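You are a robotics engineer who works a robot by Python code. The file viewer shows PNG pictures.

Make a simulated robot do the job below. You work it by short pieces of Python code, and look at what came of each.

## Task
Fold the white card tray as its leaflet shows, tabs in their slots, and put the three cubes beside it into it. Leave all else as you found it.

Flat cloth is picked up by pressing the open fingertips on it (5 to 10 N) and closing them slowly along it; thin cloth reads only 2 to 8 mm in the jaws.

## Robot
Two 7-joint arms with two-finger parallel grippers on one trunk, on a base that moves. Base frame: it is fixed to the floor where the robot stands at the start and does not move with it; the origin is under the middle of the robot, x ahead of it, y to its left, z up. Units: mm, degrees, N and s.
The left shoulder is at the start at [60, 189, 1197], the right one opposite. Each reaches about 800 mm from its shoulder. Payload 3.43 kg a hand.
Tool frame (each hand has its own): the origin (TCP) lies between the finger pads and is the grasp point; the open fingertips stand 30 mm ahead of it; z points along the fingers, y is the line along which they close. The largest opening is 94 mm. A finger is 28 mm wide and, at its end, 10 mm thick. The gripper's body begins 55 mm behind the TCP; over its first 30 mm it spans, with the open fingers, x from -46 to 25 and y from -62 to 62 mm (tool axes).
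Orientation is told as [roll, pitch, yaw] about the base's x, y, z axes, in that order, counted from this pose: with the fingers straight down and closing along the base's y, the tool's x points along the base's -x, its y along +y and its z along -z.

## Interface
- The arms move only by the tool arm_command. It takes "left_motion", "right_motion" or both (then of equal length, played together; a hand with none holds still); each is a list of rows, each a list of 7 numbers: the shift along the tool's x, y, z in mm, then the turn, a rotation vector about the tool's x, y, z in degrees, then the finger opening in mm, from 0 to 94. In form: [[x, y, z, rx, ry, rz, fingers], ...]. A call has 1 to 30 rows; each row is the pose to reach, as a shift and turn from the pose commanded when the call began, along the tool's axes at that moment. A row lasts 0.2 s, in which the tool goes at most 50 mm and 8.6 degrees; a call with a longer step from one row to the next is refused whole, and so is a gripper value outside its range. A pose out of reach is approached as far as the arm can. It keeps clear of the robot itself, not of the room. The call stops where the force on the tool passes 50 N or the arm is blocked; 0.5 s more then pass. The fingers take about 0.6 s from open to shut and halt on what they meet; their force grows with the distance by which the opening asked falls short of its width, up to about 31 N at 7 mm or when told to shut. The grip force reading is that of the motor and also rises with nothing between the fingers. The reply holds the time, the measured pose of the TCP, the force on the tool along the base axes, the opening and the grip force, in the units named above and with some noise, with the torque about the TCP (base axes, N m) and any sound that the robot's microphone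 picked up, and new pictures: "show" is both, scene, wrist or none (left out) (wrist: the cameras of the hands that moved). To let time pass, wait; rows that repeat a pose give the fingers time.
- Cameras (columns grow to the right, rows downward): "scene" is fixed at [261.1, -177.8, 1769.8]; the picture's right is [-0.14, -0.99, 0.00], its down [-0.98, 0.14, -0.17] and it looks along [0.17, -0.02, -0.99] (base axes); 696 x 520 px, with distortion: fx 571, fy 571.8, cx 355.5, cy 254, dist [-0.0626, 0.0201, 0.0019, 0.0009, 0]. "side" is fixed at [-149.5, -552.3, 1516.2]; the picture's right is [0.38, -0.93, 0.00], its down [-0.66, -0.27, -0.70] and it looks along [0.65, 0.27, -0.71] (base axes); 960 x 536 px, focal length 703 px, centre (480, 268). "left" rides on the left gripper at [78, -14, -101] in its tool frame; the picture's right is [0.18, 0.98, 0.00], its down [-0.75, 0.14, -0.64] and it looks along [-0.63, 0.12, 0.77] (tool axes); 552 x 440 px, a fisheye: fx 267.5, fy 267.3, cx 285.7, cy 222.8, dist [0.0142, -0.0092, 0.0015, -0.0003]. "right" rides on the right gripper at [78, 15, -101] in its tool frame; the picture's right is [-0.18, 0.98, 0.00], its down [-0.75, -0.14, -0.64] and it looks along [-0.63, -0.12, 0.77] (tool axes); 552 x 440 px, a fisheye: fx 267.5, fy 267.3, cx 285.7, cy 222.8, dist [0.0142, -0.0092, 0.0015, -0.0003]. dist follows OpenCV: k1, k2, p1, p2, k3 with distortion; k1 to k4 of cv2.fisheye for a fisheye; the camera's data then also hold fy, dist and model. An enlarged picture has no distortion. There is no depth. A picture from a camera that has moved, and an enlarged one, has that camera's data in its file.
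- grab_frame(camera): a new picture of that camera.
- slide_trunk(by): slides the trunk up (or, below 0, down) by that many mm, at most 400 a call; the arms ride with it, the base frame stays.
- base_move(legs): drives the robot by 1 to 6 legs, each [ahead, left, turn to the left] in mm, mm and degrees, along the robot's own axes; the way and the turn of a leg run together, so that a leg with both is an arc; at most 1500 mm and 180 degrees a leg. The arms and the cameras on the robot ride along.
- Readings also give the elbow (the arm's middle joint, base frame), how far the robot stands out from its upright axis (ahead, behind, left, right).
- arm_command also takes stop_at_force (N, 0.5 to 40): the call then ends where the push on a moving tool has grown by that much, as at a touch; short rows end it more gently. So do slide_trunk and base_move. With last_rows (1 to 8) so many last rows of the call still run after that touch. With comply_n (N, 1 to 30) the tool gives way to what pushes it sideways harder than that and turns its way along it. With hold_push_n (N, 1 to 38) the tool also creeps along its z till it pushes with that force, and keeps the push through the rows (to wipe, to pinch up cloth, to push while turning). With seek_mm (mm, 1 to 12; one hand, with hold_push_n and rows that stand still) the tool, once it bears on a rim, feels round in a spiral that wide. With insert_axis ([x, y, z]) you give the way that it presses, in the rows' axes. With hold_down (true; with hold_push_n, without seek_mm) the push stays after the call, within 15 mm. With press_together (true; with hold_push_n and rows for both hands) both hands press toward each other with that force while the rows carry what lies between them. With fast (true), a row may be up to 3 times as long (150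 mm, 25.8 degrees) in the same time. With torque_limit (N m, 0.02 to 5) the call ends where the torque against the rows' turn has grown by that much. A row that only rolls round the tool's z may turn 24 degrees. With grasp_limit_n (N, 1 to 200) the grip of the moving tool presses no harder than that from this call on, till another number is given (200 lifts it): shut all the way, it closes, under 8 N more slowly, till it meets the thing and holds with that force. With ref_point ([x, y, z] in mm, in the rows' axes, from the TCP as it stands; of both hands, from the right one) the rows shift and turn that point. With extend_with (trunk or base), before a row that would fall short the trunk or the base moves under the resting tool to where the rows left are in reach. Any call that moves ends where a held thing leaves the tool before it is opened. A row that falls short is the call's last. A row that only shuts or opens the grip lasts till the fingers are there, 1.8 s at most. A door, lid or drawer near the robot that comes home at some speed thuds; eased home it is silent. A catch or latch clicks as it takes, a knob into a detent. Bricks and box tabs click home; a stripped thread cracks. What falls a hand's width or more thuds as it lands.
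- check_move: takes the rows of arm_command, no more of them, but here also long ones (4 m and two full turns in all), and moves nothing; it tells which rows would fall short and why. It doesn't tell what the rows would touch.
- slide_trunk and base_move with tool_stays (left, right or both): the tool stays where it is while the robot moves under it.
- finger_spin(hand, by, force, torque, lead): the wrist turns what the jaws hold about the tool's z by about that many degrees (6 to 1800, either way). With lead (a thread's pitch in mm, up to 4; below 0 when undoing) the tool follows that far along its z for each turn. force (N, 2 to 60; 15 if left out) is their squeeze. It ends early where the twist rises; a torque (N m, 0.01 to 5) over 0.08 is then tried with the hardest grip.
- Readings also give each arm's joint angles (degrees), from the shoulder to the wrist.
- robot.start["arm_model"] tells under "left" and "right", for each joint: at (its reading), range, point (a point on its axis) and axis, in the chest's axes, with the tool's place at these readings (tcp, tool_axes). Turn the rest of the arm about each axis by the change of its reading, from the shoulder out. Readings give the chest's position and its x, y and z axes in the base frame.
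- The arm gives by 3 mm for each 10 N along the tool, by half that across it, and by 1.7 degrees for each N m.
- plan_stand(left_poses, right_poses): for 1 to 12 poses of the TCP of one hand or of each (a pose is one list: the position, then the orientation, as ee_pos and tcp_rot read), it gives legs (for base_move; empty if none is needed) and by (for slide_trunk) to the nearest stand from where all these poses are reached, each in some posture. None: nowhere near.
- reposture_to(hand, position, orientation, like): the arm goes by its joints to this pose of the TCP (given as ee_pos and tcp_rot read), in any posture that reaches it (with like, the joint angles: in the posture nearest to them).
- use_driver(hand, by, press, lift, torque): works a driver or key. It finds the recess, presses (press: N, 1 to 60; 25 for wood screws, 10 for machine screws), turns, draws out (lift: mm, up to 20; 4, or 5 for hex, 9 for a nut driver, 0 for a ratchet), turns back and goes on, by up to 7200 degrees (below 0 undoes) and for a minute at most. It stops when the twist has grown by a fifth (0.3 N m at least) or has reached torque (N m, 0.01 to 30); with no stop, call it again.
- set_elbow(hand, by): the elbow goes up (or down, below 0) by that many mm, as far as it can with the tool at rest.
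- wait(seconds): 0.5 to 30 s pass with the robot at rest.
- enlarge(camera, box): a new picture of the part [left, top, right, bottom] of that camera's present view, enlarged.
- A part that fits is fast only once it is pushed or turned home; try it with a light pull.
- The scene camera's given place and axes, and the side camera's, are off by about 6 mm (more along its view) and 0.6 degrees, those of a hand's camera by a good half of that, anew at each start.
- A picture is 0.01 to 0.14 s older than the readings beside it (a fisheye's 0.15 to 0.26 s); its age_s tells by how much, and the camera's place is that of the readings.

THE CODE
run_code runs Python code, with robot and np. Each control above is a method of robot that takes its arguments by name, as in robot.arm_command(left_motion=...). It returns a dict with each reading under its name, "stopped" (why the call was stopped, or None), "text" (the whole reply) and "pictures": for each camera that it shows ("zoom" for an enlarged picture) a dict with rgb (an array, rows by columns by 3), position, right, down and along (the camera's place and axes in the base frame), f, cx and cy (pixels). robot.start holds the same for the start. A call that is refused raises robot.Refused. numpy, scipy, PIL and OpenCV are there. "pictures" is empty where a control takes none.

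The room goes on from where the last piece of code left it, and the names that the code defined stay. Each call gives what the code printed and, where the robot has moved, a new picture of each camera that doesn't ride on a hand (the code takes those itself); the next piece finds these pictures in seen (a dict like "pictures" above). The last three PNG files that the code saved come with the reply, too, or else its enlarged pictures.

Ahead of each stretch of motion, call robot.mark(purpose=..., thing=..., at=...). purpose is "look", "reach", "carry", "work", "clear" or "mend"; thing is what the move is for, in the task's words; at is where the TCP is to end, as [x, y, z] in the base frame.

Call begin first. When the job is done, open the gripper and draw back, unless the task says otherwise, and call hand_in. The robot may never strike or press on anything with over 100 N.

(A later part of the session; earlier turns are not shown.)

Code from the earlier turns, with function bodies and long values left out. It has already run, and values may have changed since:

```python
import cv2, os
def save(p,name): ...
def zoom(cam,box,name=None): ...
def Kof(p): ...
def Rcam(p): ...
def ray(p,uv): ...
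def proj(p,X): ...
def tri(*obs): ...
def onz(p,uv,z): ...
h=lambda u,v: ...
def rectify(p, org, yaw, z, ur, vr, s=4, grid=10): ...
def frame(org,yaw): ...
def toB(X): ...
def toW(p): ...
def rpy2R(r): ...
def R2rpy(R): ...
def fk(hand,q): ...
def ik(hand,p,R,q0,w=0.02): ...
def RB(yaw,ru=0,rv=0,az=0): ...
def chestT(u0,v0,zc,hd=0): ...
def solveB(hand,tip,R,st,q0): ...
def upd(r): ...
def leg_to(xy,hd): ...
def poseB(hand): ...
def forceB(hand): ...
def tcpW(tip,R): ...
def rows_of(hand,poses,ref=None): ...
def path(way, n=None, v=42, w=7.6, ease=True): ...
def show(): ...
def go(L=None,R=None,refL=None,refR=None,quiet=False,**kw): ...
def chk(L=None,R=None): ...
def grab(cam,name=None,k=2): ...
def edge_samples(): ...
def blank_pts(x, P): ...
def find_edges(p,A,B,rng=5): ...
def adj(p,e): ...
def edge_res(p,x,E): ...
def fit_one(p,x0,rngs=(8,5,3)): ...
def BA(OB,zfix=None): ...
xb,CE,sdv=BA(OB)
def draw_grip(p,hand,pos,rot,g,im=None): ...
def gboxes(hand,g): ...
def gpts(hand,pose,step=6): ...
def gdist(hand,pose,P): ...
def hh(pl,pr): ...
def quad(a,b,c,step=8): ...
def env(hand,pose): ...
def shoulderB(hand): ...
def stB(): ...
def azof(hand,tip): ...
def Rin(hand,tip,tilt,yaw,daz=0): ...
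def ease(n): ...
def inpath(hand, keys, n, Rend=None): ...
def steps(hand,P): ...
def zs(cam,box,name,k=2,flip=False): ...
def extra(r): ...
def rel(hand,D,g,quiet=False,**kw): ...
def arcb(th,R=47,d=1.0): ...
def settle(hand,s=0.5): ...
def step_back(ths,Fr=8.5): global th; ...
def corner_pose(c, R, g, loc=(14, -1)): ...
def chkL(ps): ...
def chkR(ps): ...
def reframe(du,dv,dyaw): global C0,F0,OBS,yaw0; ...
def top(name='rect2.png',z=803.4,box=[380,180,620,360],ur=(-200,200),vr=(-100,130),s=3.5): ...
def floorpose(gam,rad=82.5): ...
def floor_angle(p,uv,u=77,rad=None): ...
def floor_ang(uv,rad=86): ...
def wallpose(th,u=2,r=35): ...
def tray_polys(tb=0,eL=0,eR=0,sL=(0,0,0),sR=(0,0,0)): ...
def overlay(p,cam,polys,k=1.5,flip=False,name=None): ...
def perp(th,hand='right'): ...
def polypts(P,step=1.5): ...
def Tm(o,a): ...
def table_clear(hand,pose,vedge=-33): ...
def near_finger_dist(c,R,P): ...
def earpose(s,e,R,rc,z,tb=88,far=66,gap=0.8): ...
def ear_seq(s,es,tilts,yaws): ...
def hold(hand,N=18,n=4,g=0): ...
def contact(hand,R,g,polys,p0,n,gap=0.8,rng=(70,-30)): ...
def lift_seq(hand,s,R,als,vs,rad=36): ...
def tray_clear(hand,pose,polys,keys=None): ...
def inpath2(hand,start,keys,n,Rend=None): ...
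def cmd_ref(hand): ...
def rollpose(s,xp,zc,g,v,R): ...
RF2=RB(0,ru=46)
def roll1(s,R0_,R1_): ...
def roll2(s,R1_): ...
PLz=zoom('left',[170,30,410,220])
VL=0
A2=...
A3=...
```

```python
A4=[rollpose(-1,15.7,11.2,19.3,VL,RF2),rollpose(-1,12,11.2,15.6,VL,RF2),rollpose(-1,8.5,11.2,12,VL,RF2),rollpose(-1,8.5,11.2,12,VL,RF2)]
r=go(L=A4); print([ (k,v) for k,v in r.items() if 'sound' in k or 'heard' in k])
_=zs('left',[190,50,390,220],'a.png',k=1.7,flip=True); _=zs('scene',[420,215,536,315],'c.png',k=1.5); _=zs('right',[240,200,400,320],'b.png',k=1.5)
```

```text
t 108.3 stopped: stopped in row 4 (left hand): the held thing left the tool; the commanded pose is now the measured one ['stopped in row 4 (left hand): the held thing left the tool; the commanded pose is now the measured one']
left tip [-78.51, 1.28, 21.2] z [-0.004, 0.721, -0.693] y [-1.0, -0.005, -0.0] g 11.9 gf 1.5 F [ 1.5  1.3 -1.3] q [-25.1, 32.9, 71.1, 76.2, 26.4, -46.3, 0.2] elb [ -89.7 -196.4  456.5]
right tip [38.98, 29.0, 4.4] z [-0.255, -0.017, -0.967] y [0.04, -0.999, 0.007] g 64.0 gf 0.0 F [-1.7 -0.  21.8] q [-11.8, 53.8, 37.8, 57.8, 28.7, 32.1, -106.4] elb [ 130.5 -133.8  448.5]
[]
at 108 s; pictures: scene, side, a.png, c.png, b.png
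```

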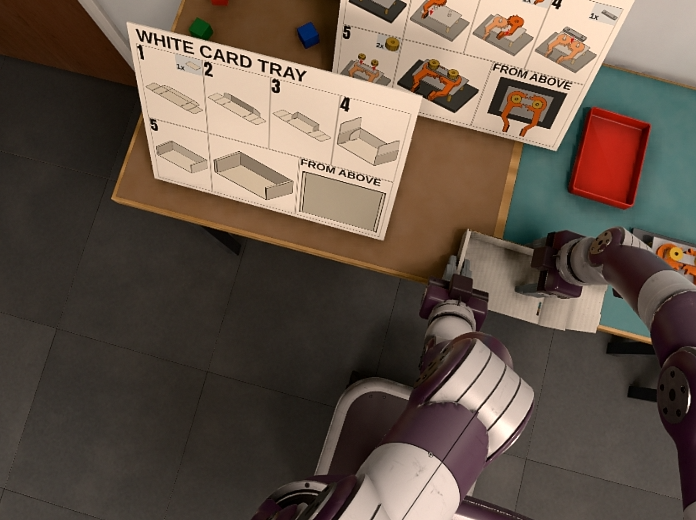

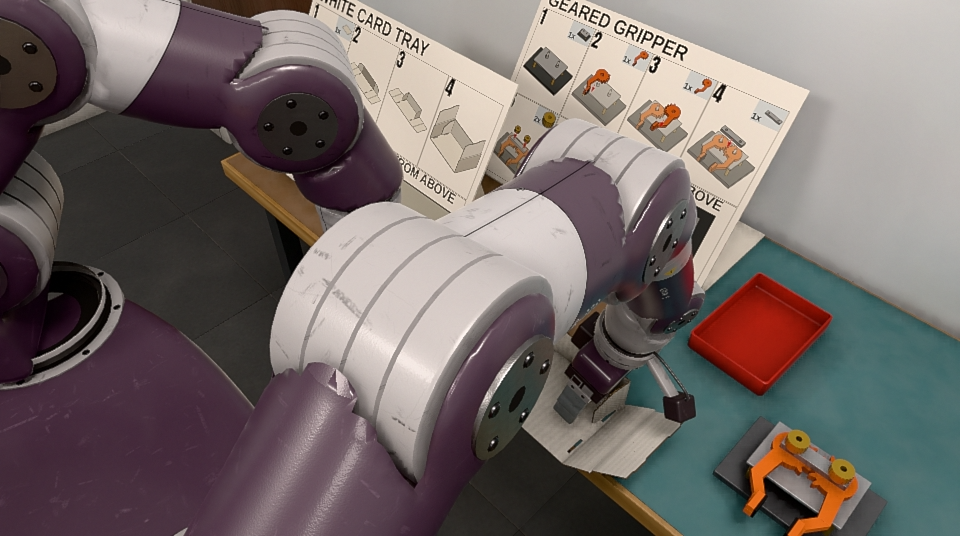

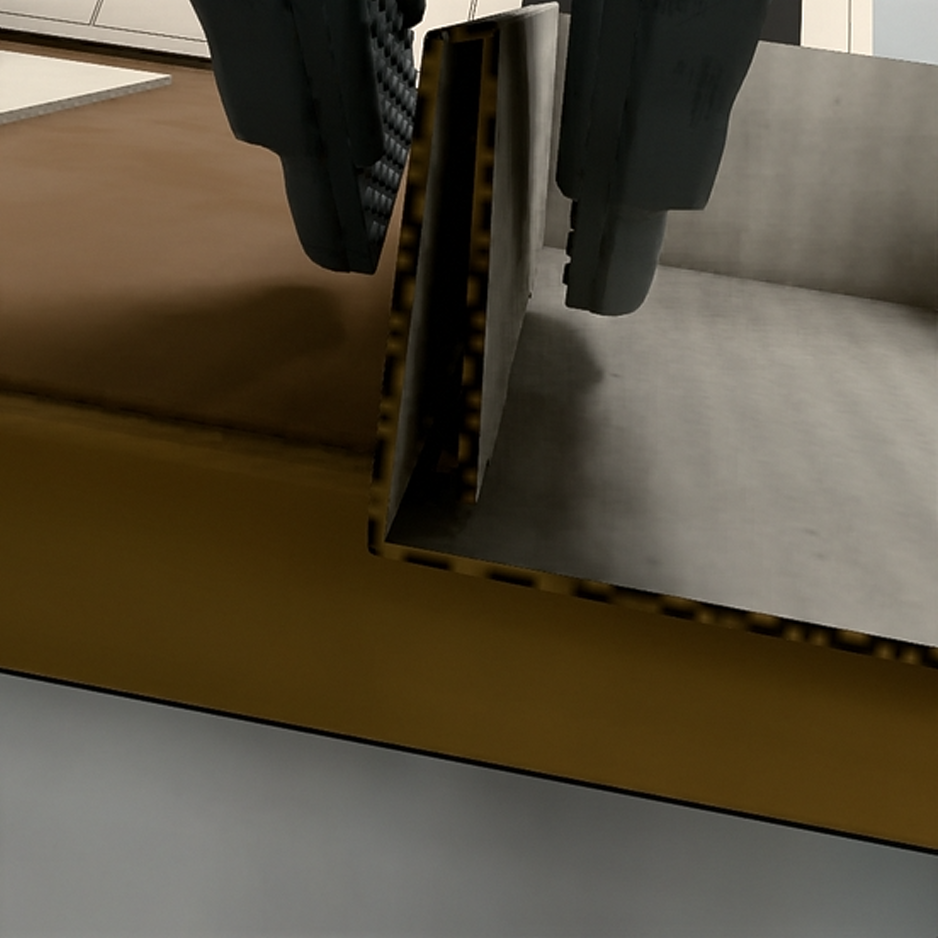

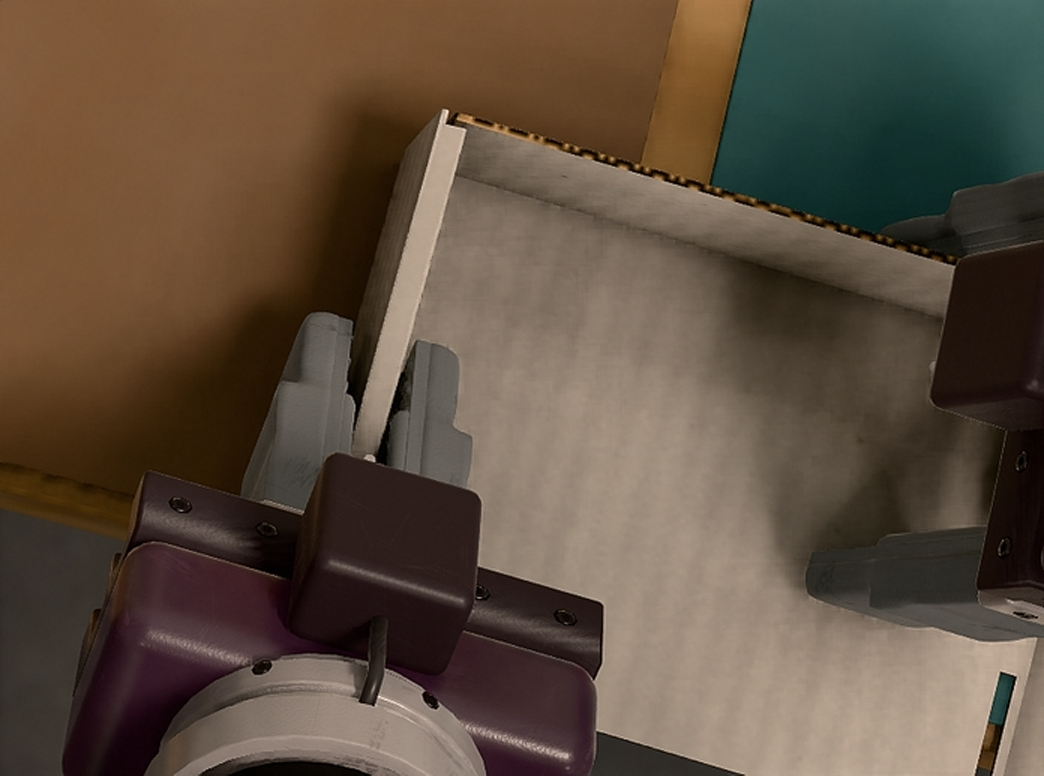

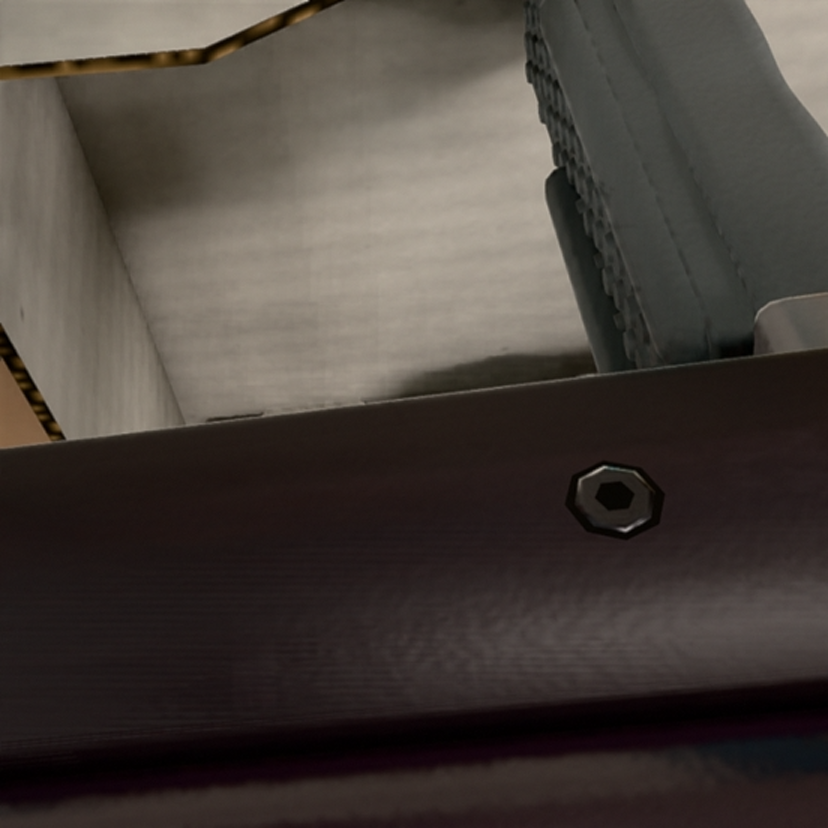

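```python
def zb(cam,box,name,k=1.7,flip=False,gam=0.55):
    p=zoom(cam,box); im=(255*(p['rgb']/255.)**gam).astype(np.uint8); im=cv2.resize(im,None,fx=k,fy=k,interpolation=cv2.INTER_CUBIC)
    save(im[::-1,::-1].copy() if flip else im,name); return p
print(r['text'])
pa=zb('left',[190,50,390,240],'a.png',flip=True); pb=zb('left',[255,85,347,175],'b.png',flip=True); _=zs('scene',[420,215,536,315],'c.png',k=1.5)
t,R,g=poseB('left'); q=adj(pa,CE['left'])
for y in(-6,6): print(np.array(pa['rgb'].shape[1::-1])*1.7-proj(q,toW(t+R@[14,y,0]))*1.7)
```

```text
time_s: 108.3
left_ee_pos: [351.9, -358.4, 844.0]
left_tcp_rot: [0.0, -46.1, -24.5]
left_wrist_force: [0.5, -1.9, -1.3]
left_torque: [-0.05, 0.01, -0.02]
left_grip_width: 11.9
left_grasp_force: 1.5
left_joint angles: [-25.1, 32.9, 71.1, 76.2, 26.4, -46.3, 0.2]
left_elbow: [196.8, -274.3, 1258.5]
right_ee_pos: [344.7, -492.8, 835.4]
right_tcp_rot: [0.4, -14.8, 67.4]
right_wrist_force: [0.7, 1.6, 21.8]
right_still pressing with: 22
right_torque: [0.22, 0.7, -0.06]
right_grip_width: 64.0
right_grasp_force: 0.0
right_joint angles: [-11.8, 53.8, 37.8, 57.8, 28.7, 32.1, -106.4]
right_elbow: [161.3, -500.4, 1250.5]
left joints allow a turn about the tool's z of: [170.0, -180.0]
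trunk travel left (down, up): [-767.0, 223.0]
robot x, y, heading: [-84.3, -233.3, -26.1]
stands out: [553.0, 259.0, 276.0, 266.0]
chest position: [-86.1, -232.9, 1193.5]
chest axes: [[0.8983, -0.4393, -0.0003], [0.4393, 0.8983, 0.0], [0.0003, -0.0002, 1.0]]
stopped in row 4 (left hand): the held thing left the tool; the commanded pose is now the measured one
[[539.6 351. ]]
[[451.9 336.1]]
at 108 s; pictures: a.png, b.png, c.png
```

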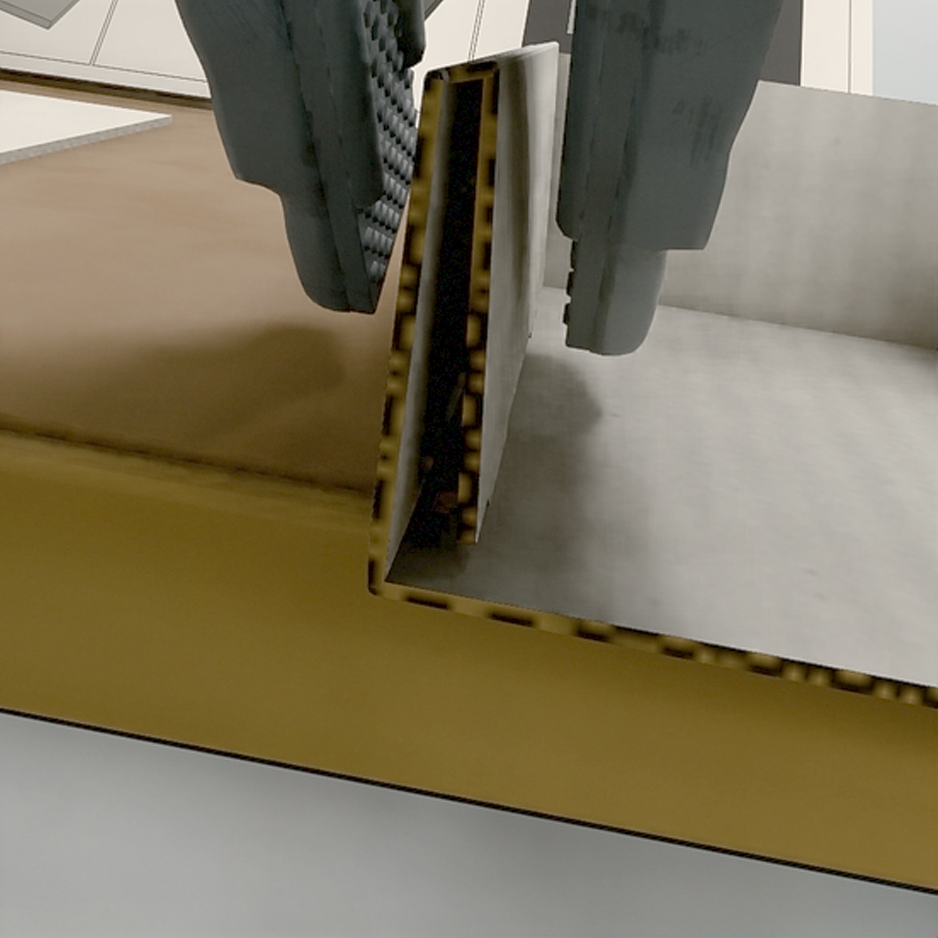

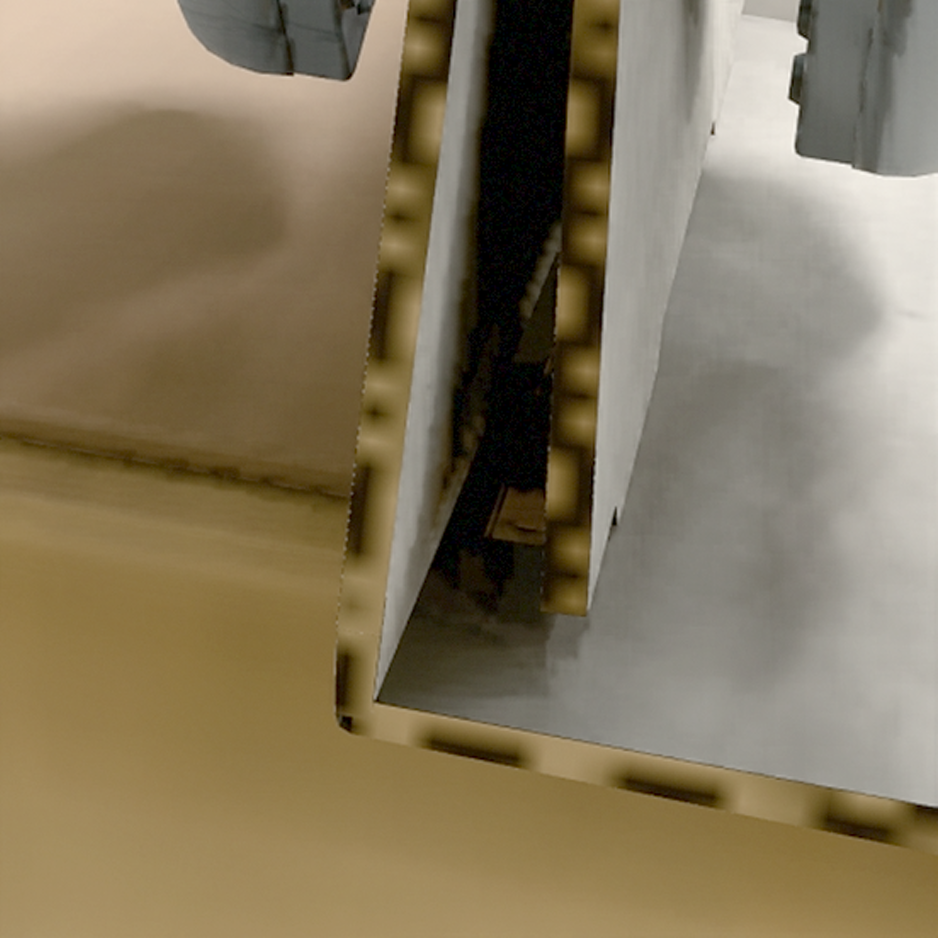

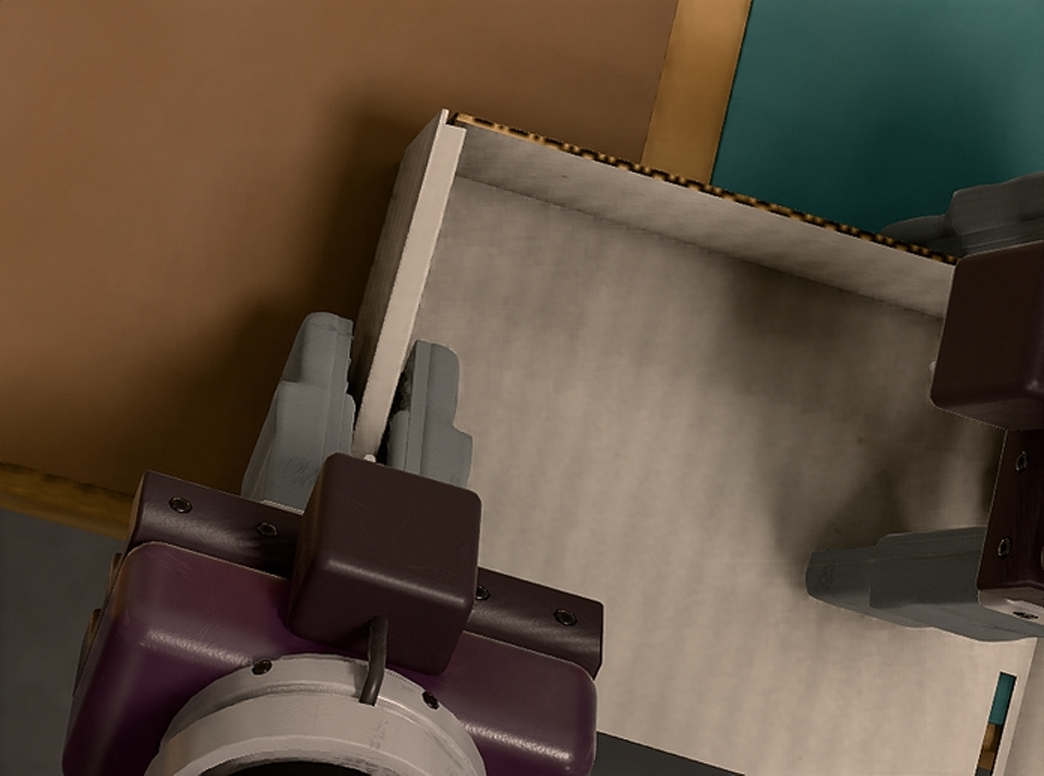

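```python
r=rel('left',[(-0.4,0,0),(-0.4,0,-1.2),(-0.4,0,-2.6)],8)
r=settle('left')
pa=zb('left',[190,50,390,240],'a.png',flip=True); pb=zb('left',[255,85,347,175],'b.png',flip=True); _=zs('scene',[420,215,536,315],'c.png',k=1.5)
```

```text
t 109.1 left tip [-78.6   1.3  21.3] g 10.3 F [ 2.1 -0.8  6.1] mean None T [-0.11, 0.06, -0.09] other F [-0.4  3.2 19.8] []
  settled left [-78.7   1.3  21.3] g 10.3 F [ 2.3 -1.4  6.6] mean [2.01, -0.83, 5.86] T [-0.13, 0.01, -0.11] []
at 110 s; pictures: scene, side, a.png, b.png, c.png
```

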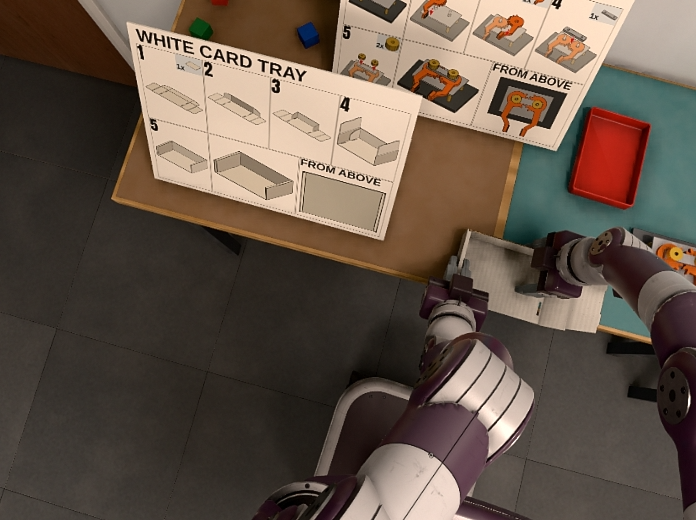

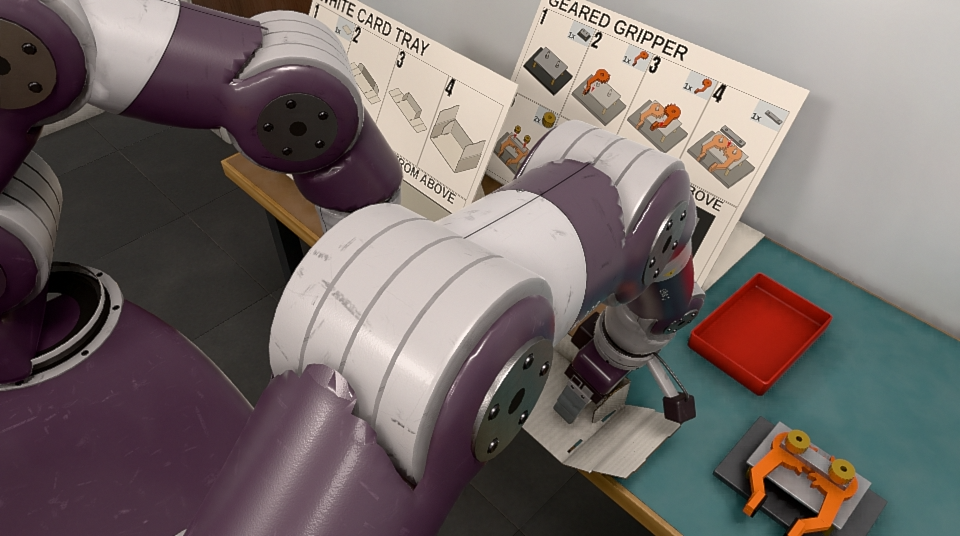

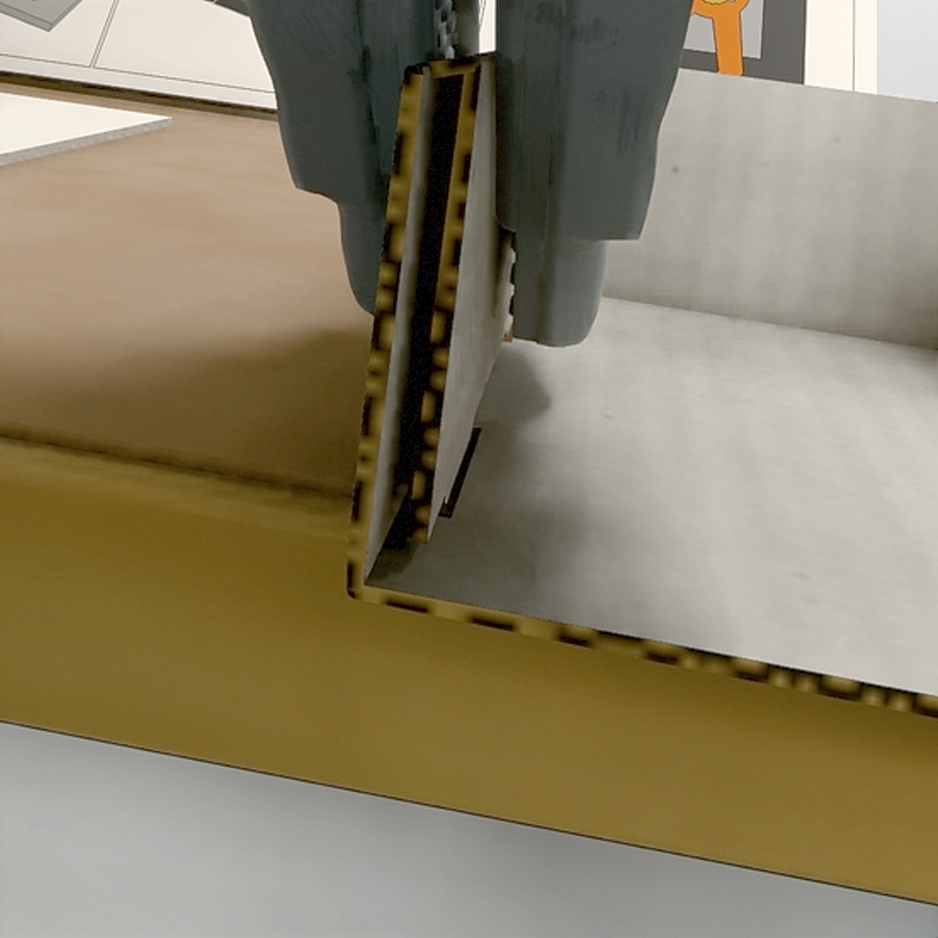

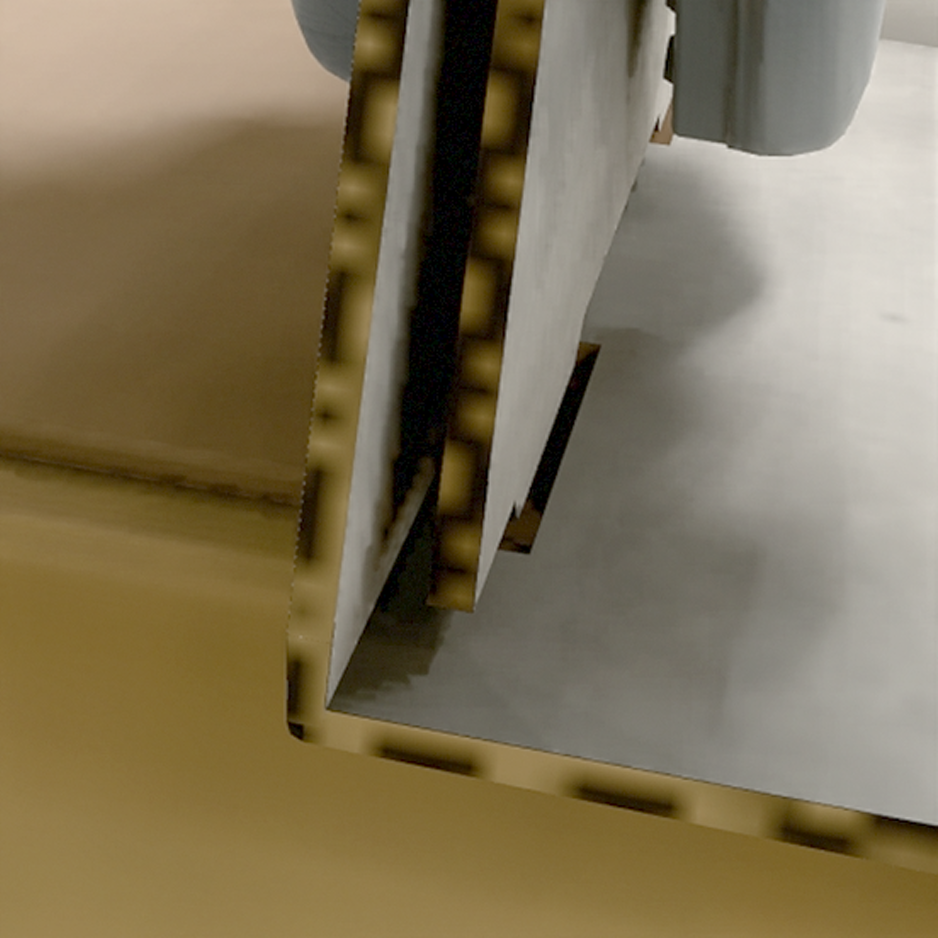

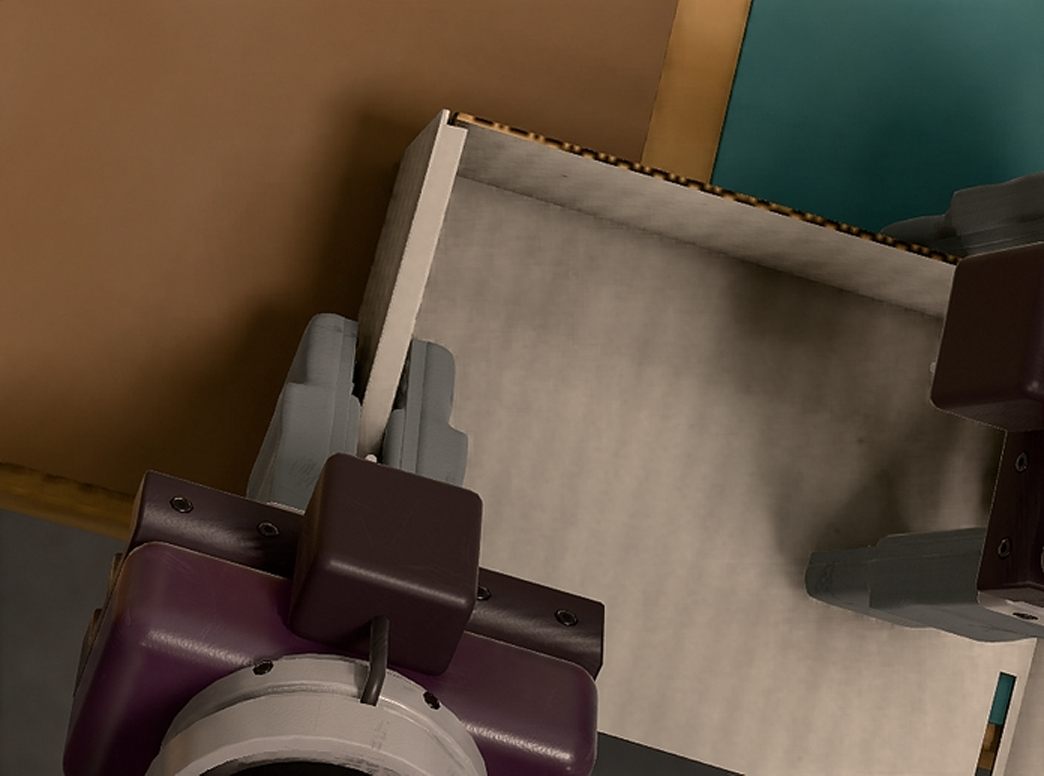

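```python
import inspect
print(poseB('left')); print(poseB('right'))
```

```text
(array([-78.7,   1.3,  21.3]), array([[ 0. , -1. , -0. ],
       [-0.7, -0. ,  0.7],
       [-0.7,  0. , -0.7]]), 10.3)
(array([39. , 28.9,  4.3]), array([[ 1. ,  0. , -0.3],
       [ 0. , -1. , -0. ],
       [-0.3,  0. , -1. ]]), 64.0)
at 110 s; pictures: none, as the robot has not moved
```

```python
show()
p1=zb('left',[190,50,390,240],'a.png',k=1.7,flip=True)
p2=grab('right','b.png')
p3=zs('scene',[380,180,620,360],'c.png',k=1.5)
```

```text
left tip [-78.7, 1.29, 21.3] z [-0.003, 0.721, -0.693] y [-1.0, -0.003, 0.0] g 10.3 gf 12.2 F [ 2.3 -1.4  6.6] q [-24.9, 33.0, 71.0, 76.1, 26.1, -46.2, 0.2] elb [ -93.7 -194.6  456.6]
right tip [39.02, 28.95, 4.3] z [-0.255, -0.015, -0.967] y [0.041, -0.999, 0.005] g 64.0 gf 0.0 F [-1.8  1.2 22.8] q [-11.8, 54.0, 37.7, 57.6, 28.7, 32.1, -106.5] elb [ 129.3 -132.5  448.4]
at 110 s; pictures: a.png, b.png, c.png
```

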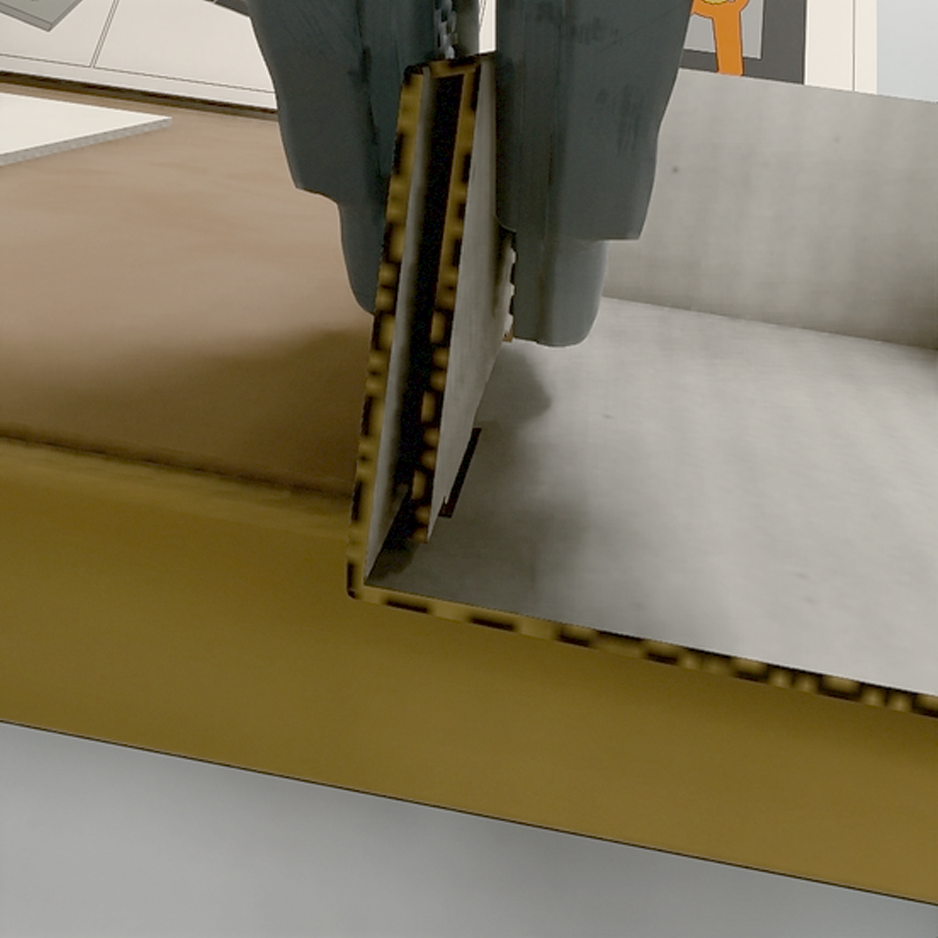

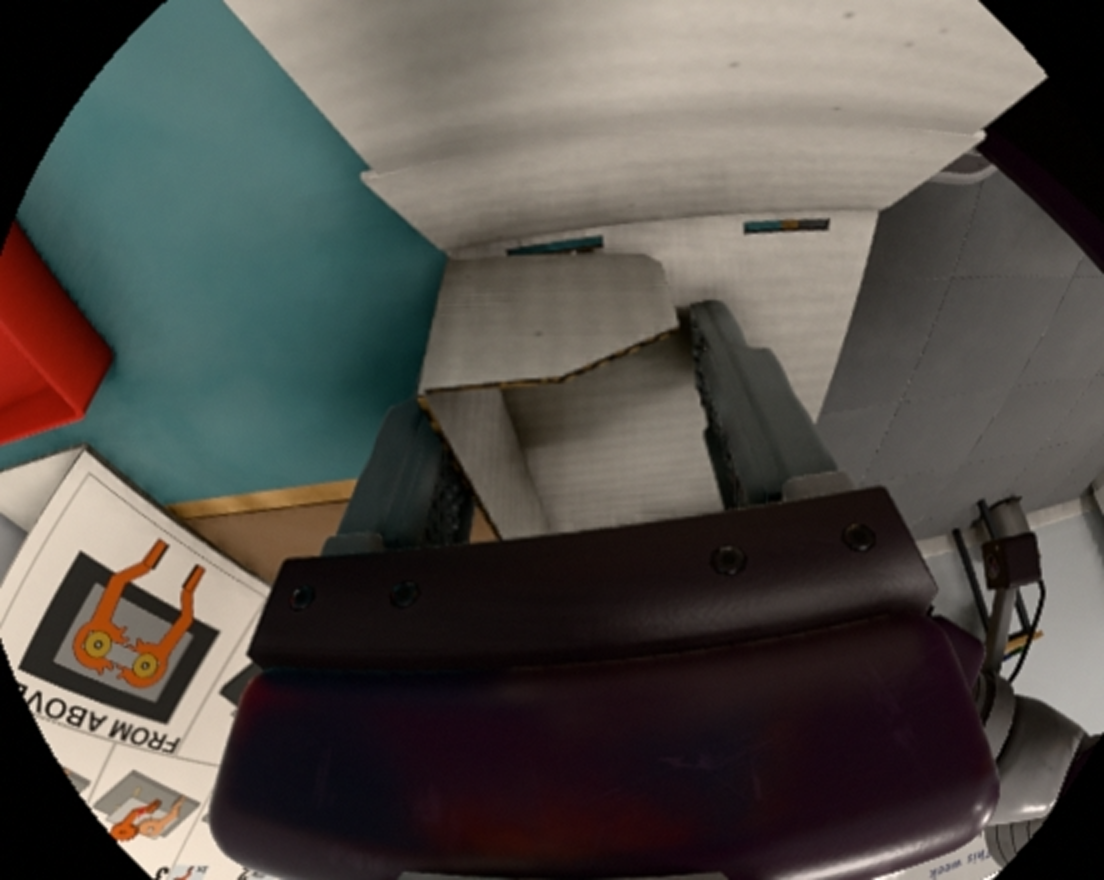

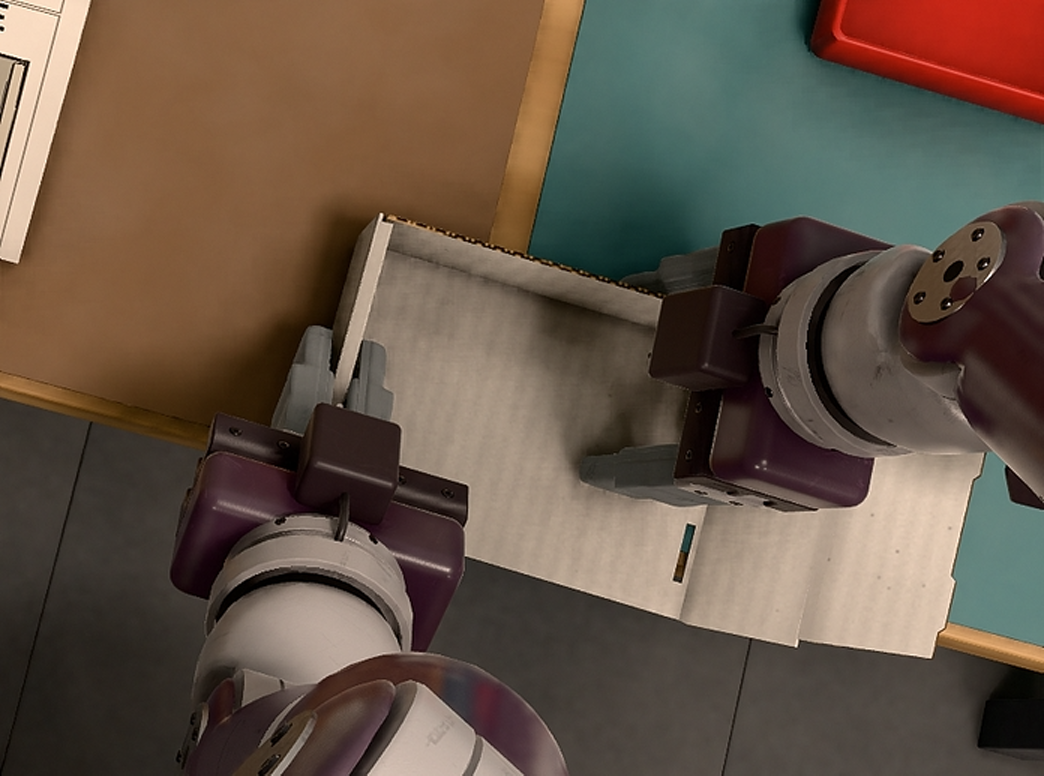

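```python
p1=zb('left',[255,85,347,175],'a.png',k=1.8,flip=True,gam=.5)
p2=zb('left',[250,165,342,255],'b.png',k=1.8,flip=True,gam=.5)
p3=grab('side','c.png',k=1.3)
```

```text
at 110 s; pictures: a.png, b.png, c.png
```

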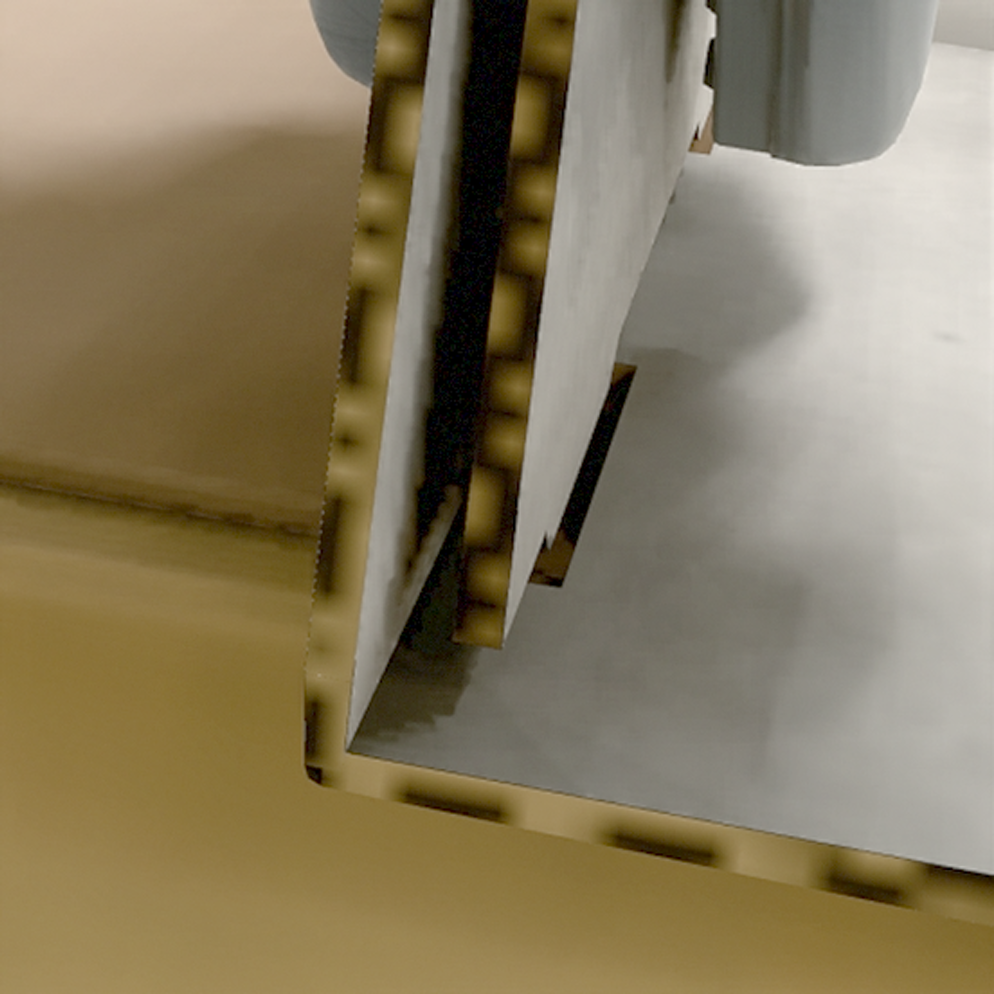

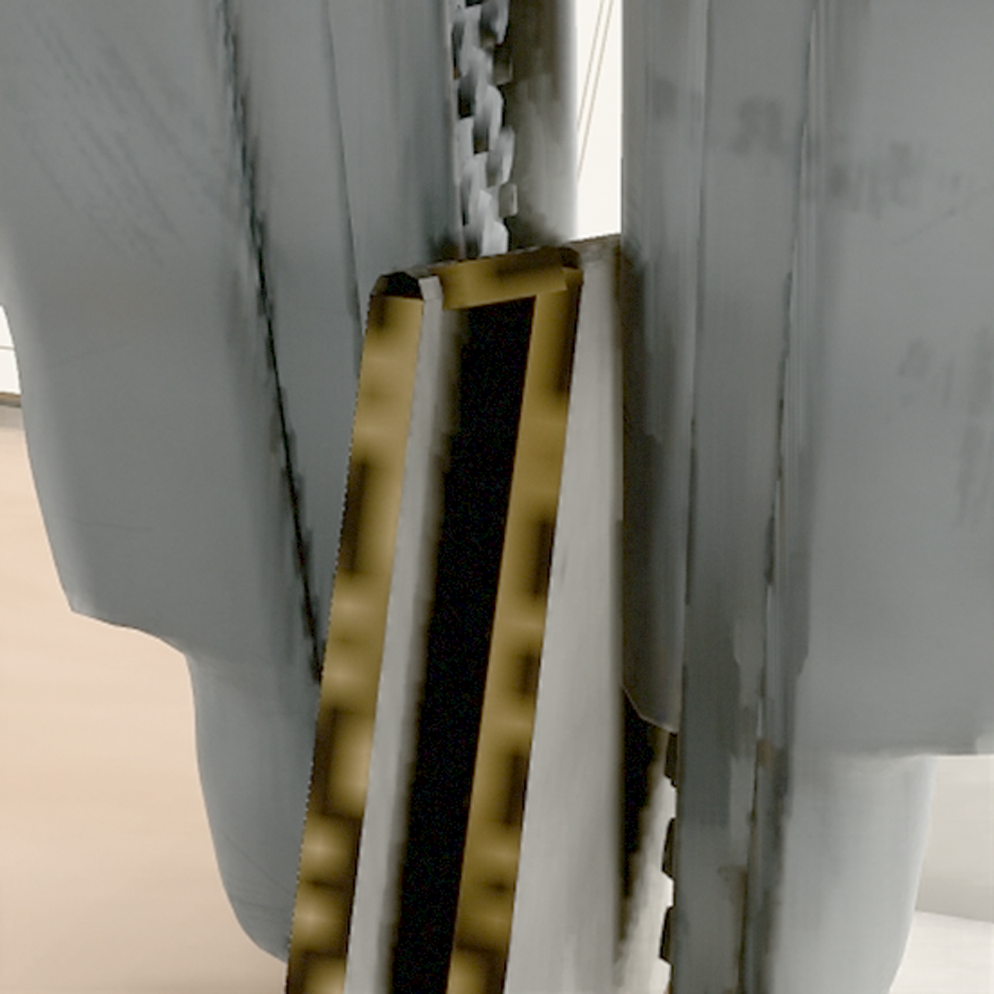

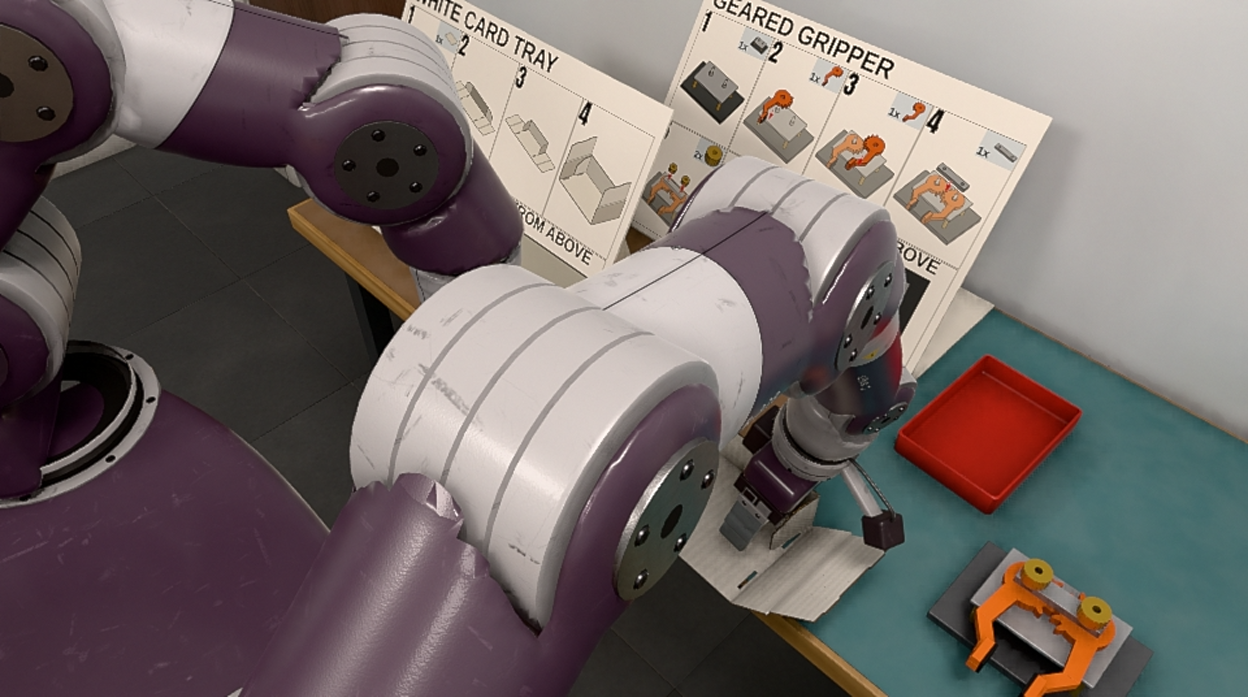

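```python
robot.mark(purpose='work',thing='left inner flap of the white card tray (tabs into slots)',at=tcpW(np.array([-78.7,1.3,21.3]),RF2))
r=rel('left',[[0,0,1.2]]*3,18)
settle('left',0.6)
p1=zb('left',[255,85,347,175],'a.png',k=1.8,flip=True,gam=.5)
p1=zb('left',[190,50,390,240],'b.png',k=1.7,flip=True)
```

```text
t 110.4 left tip [-78.6   1.6  18.3] g 18.6 F [ 1.2 -0.3  0.9] mean [0.88, -0.34, -0.09] T [0.01, -0.0, -0.03] other F [-0.7  2.  19.8] []
  settled left [-78.6   1.6  18.3] g 18.6 F [ 0.3 -0.9 -0.2] mean [0.8, 0.19, 0.34] T [-0.01, -0.05, -0.02] []
at 111 s; pictures: scene, side, a.png, b.png
```

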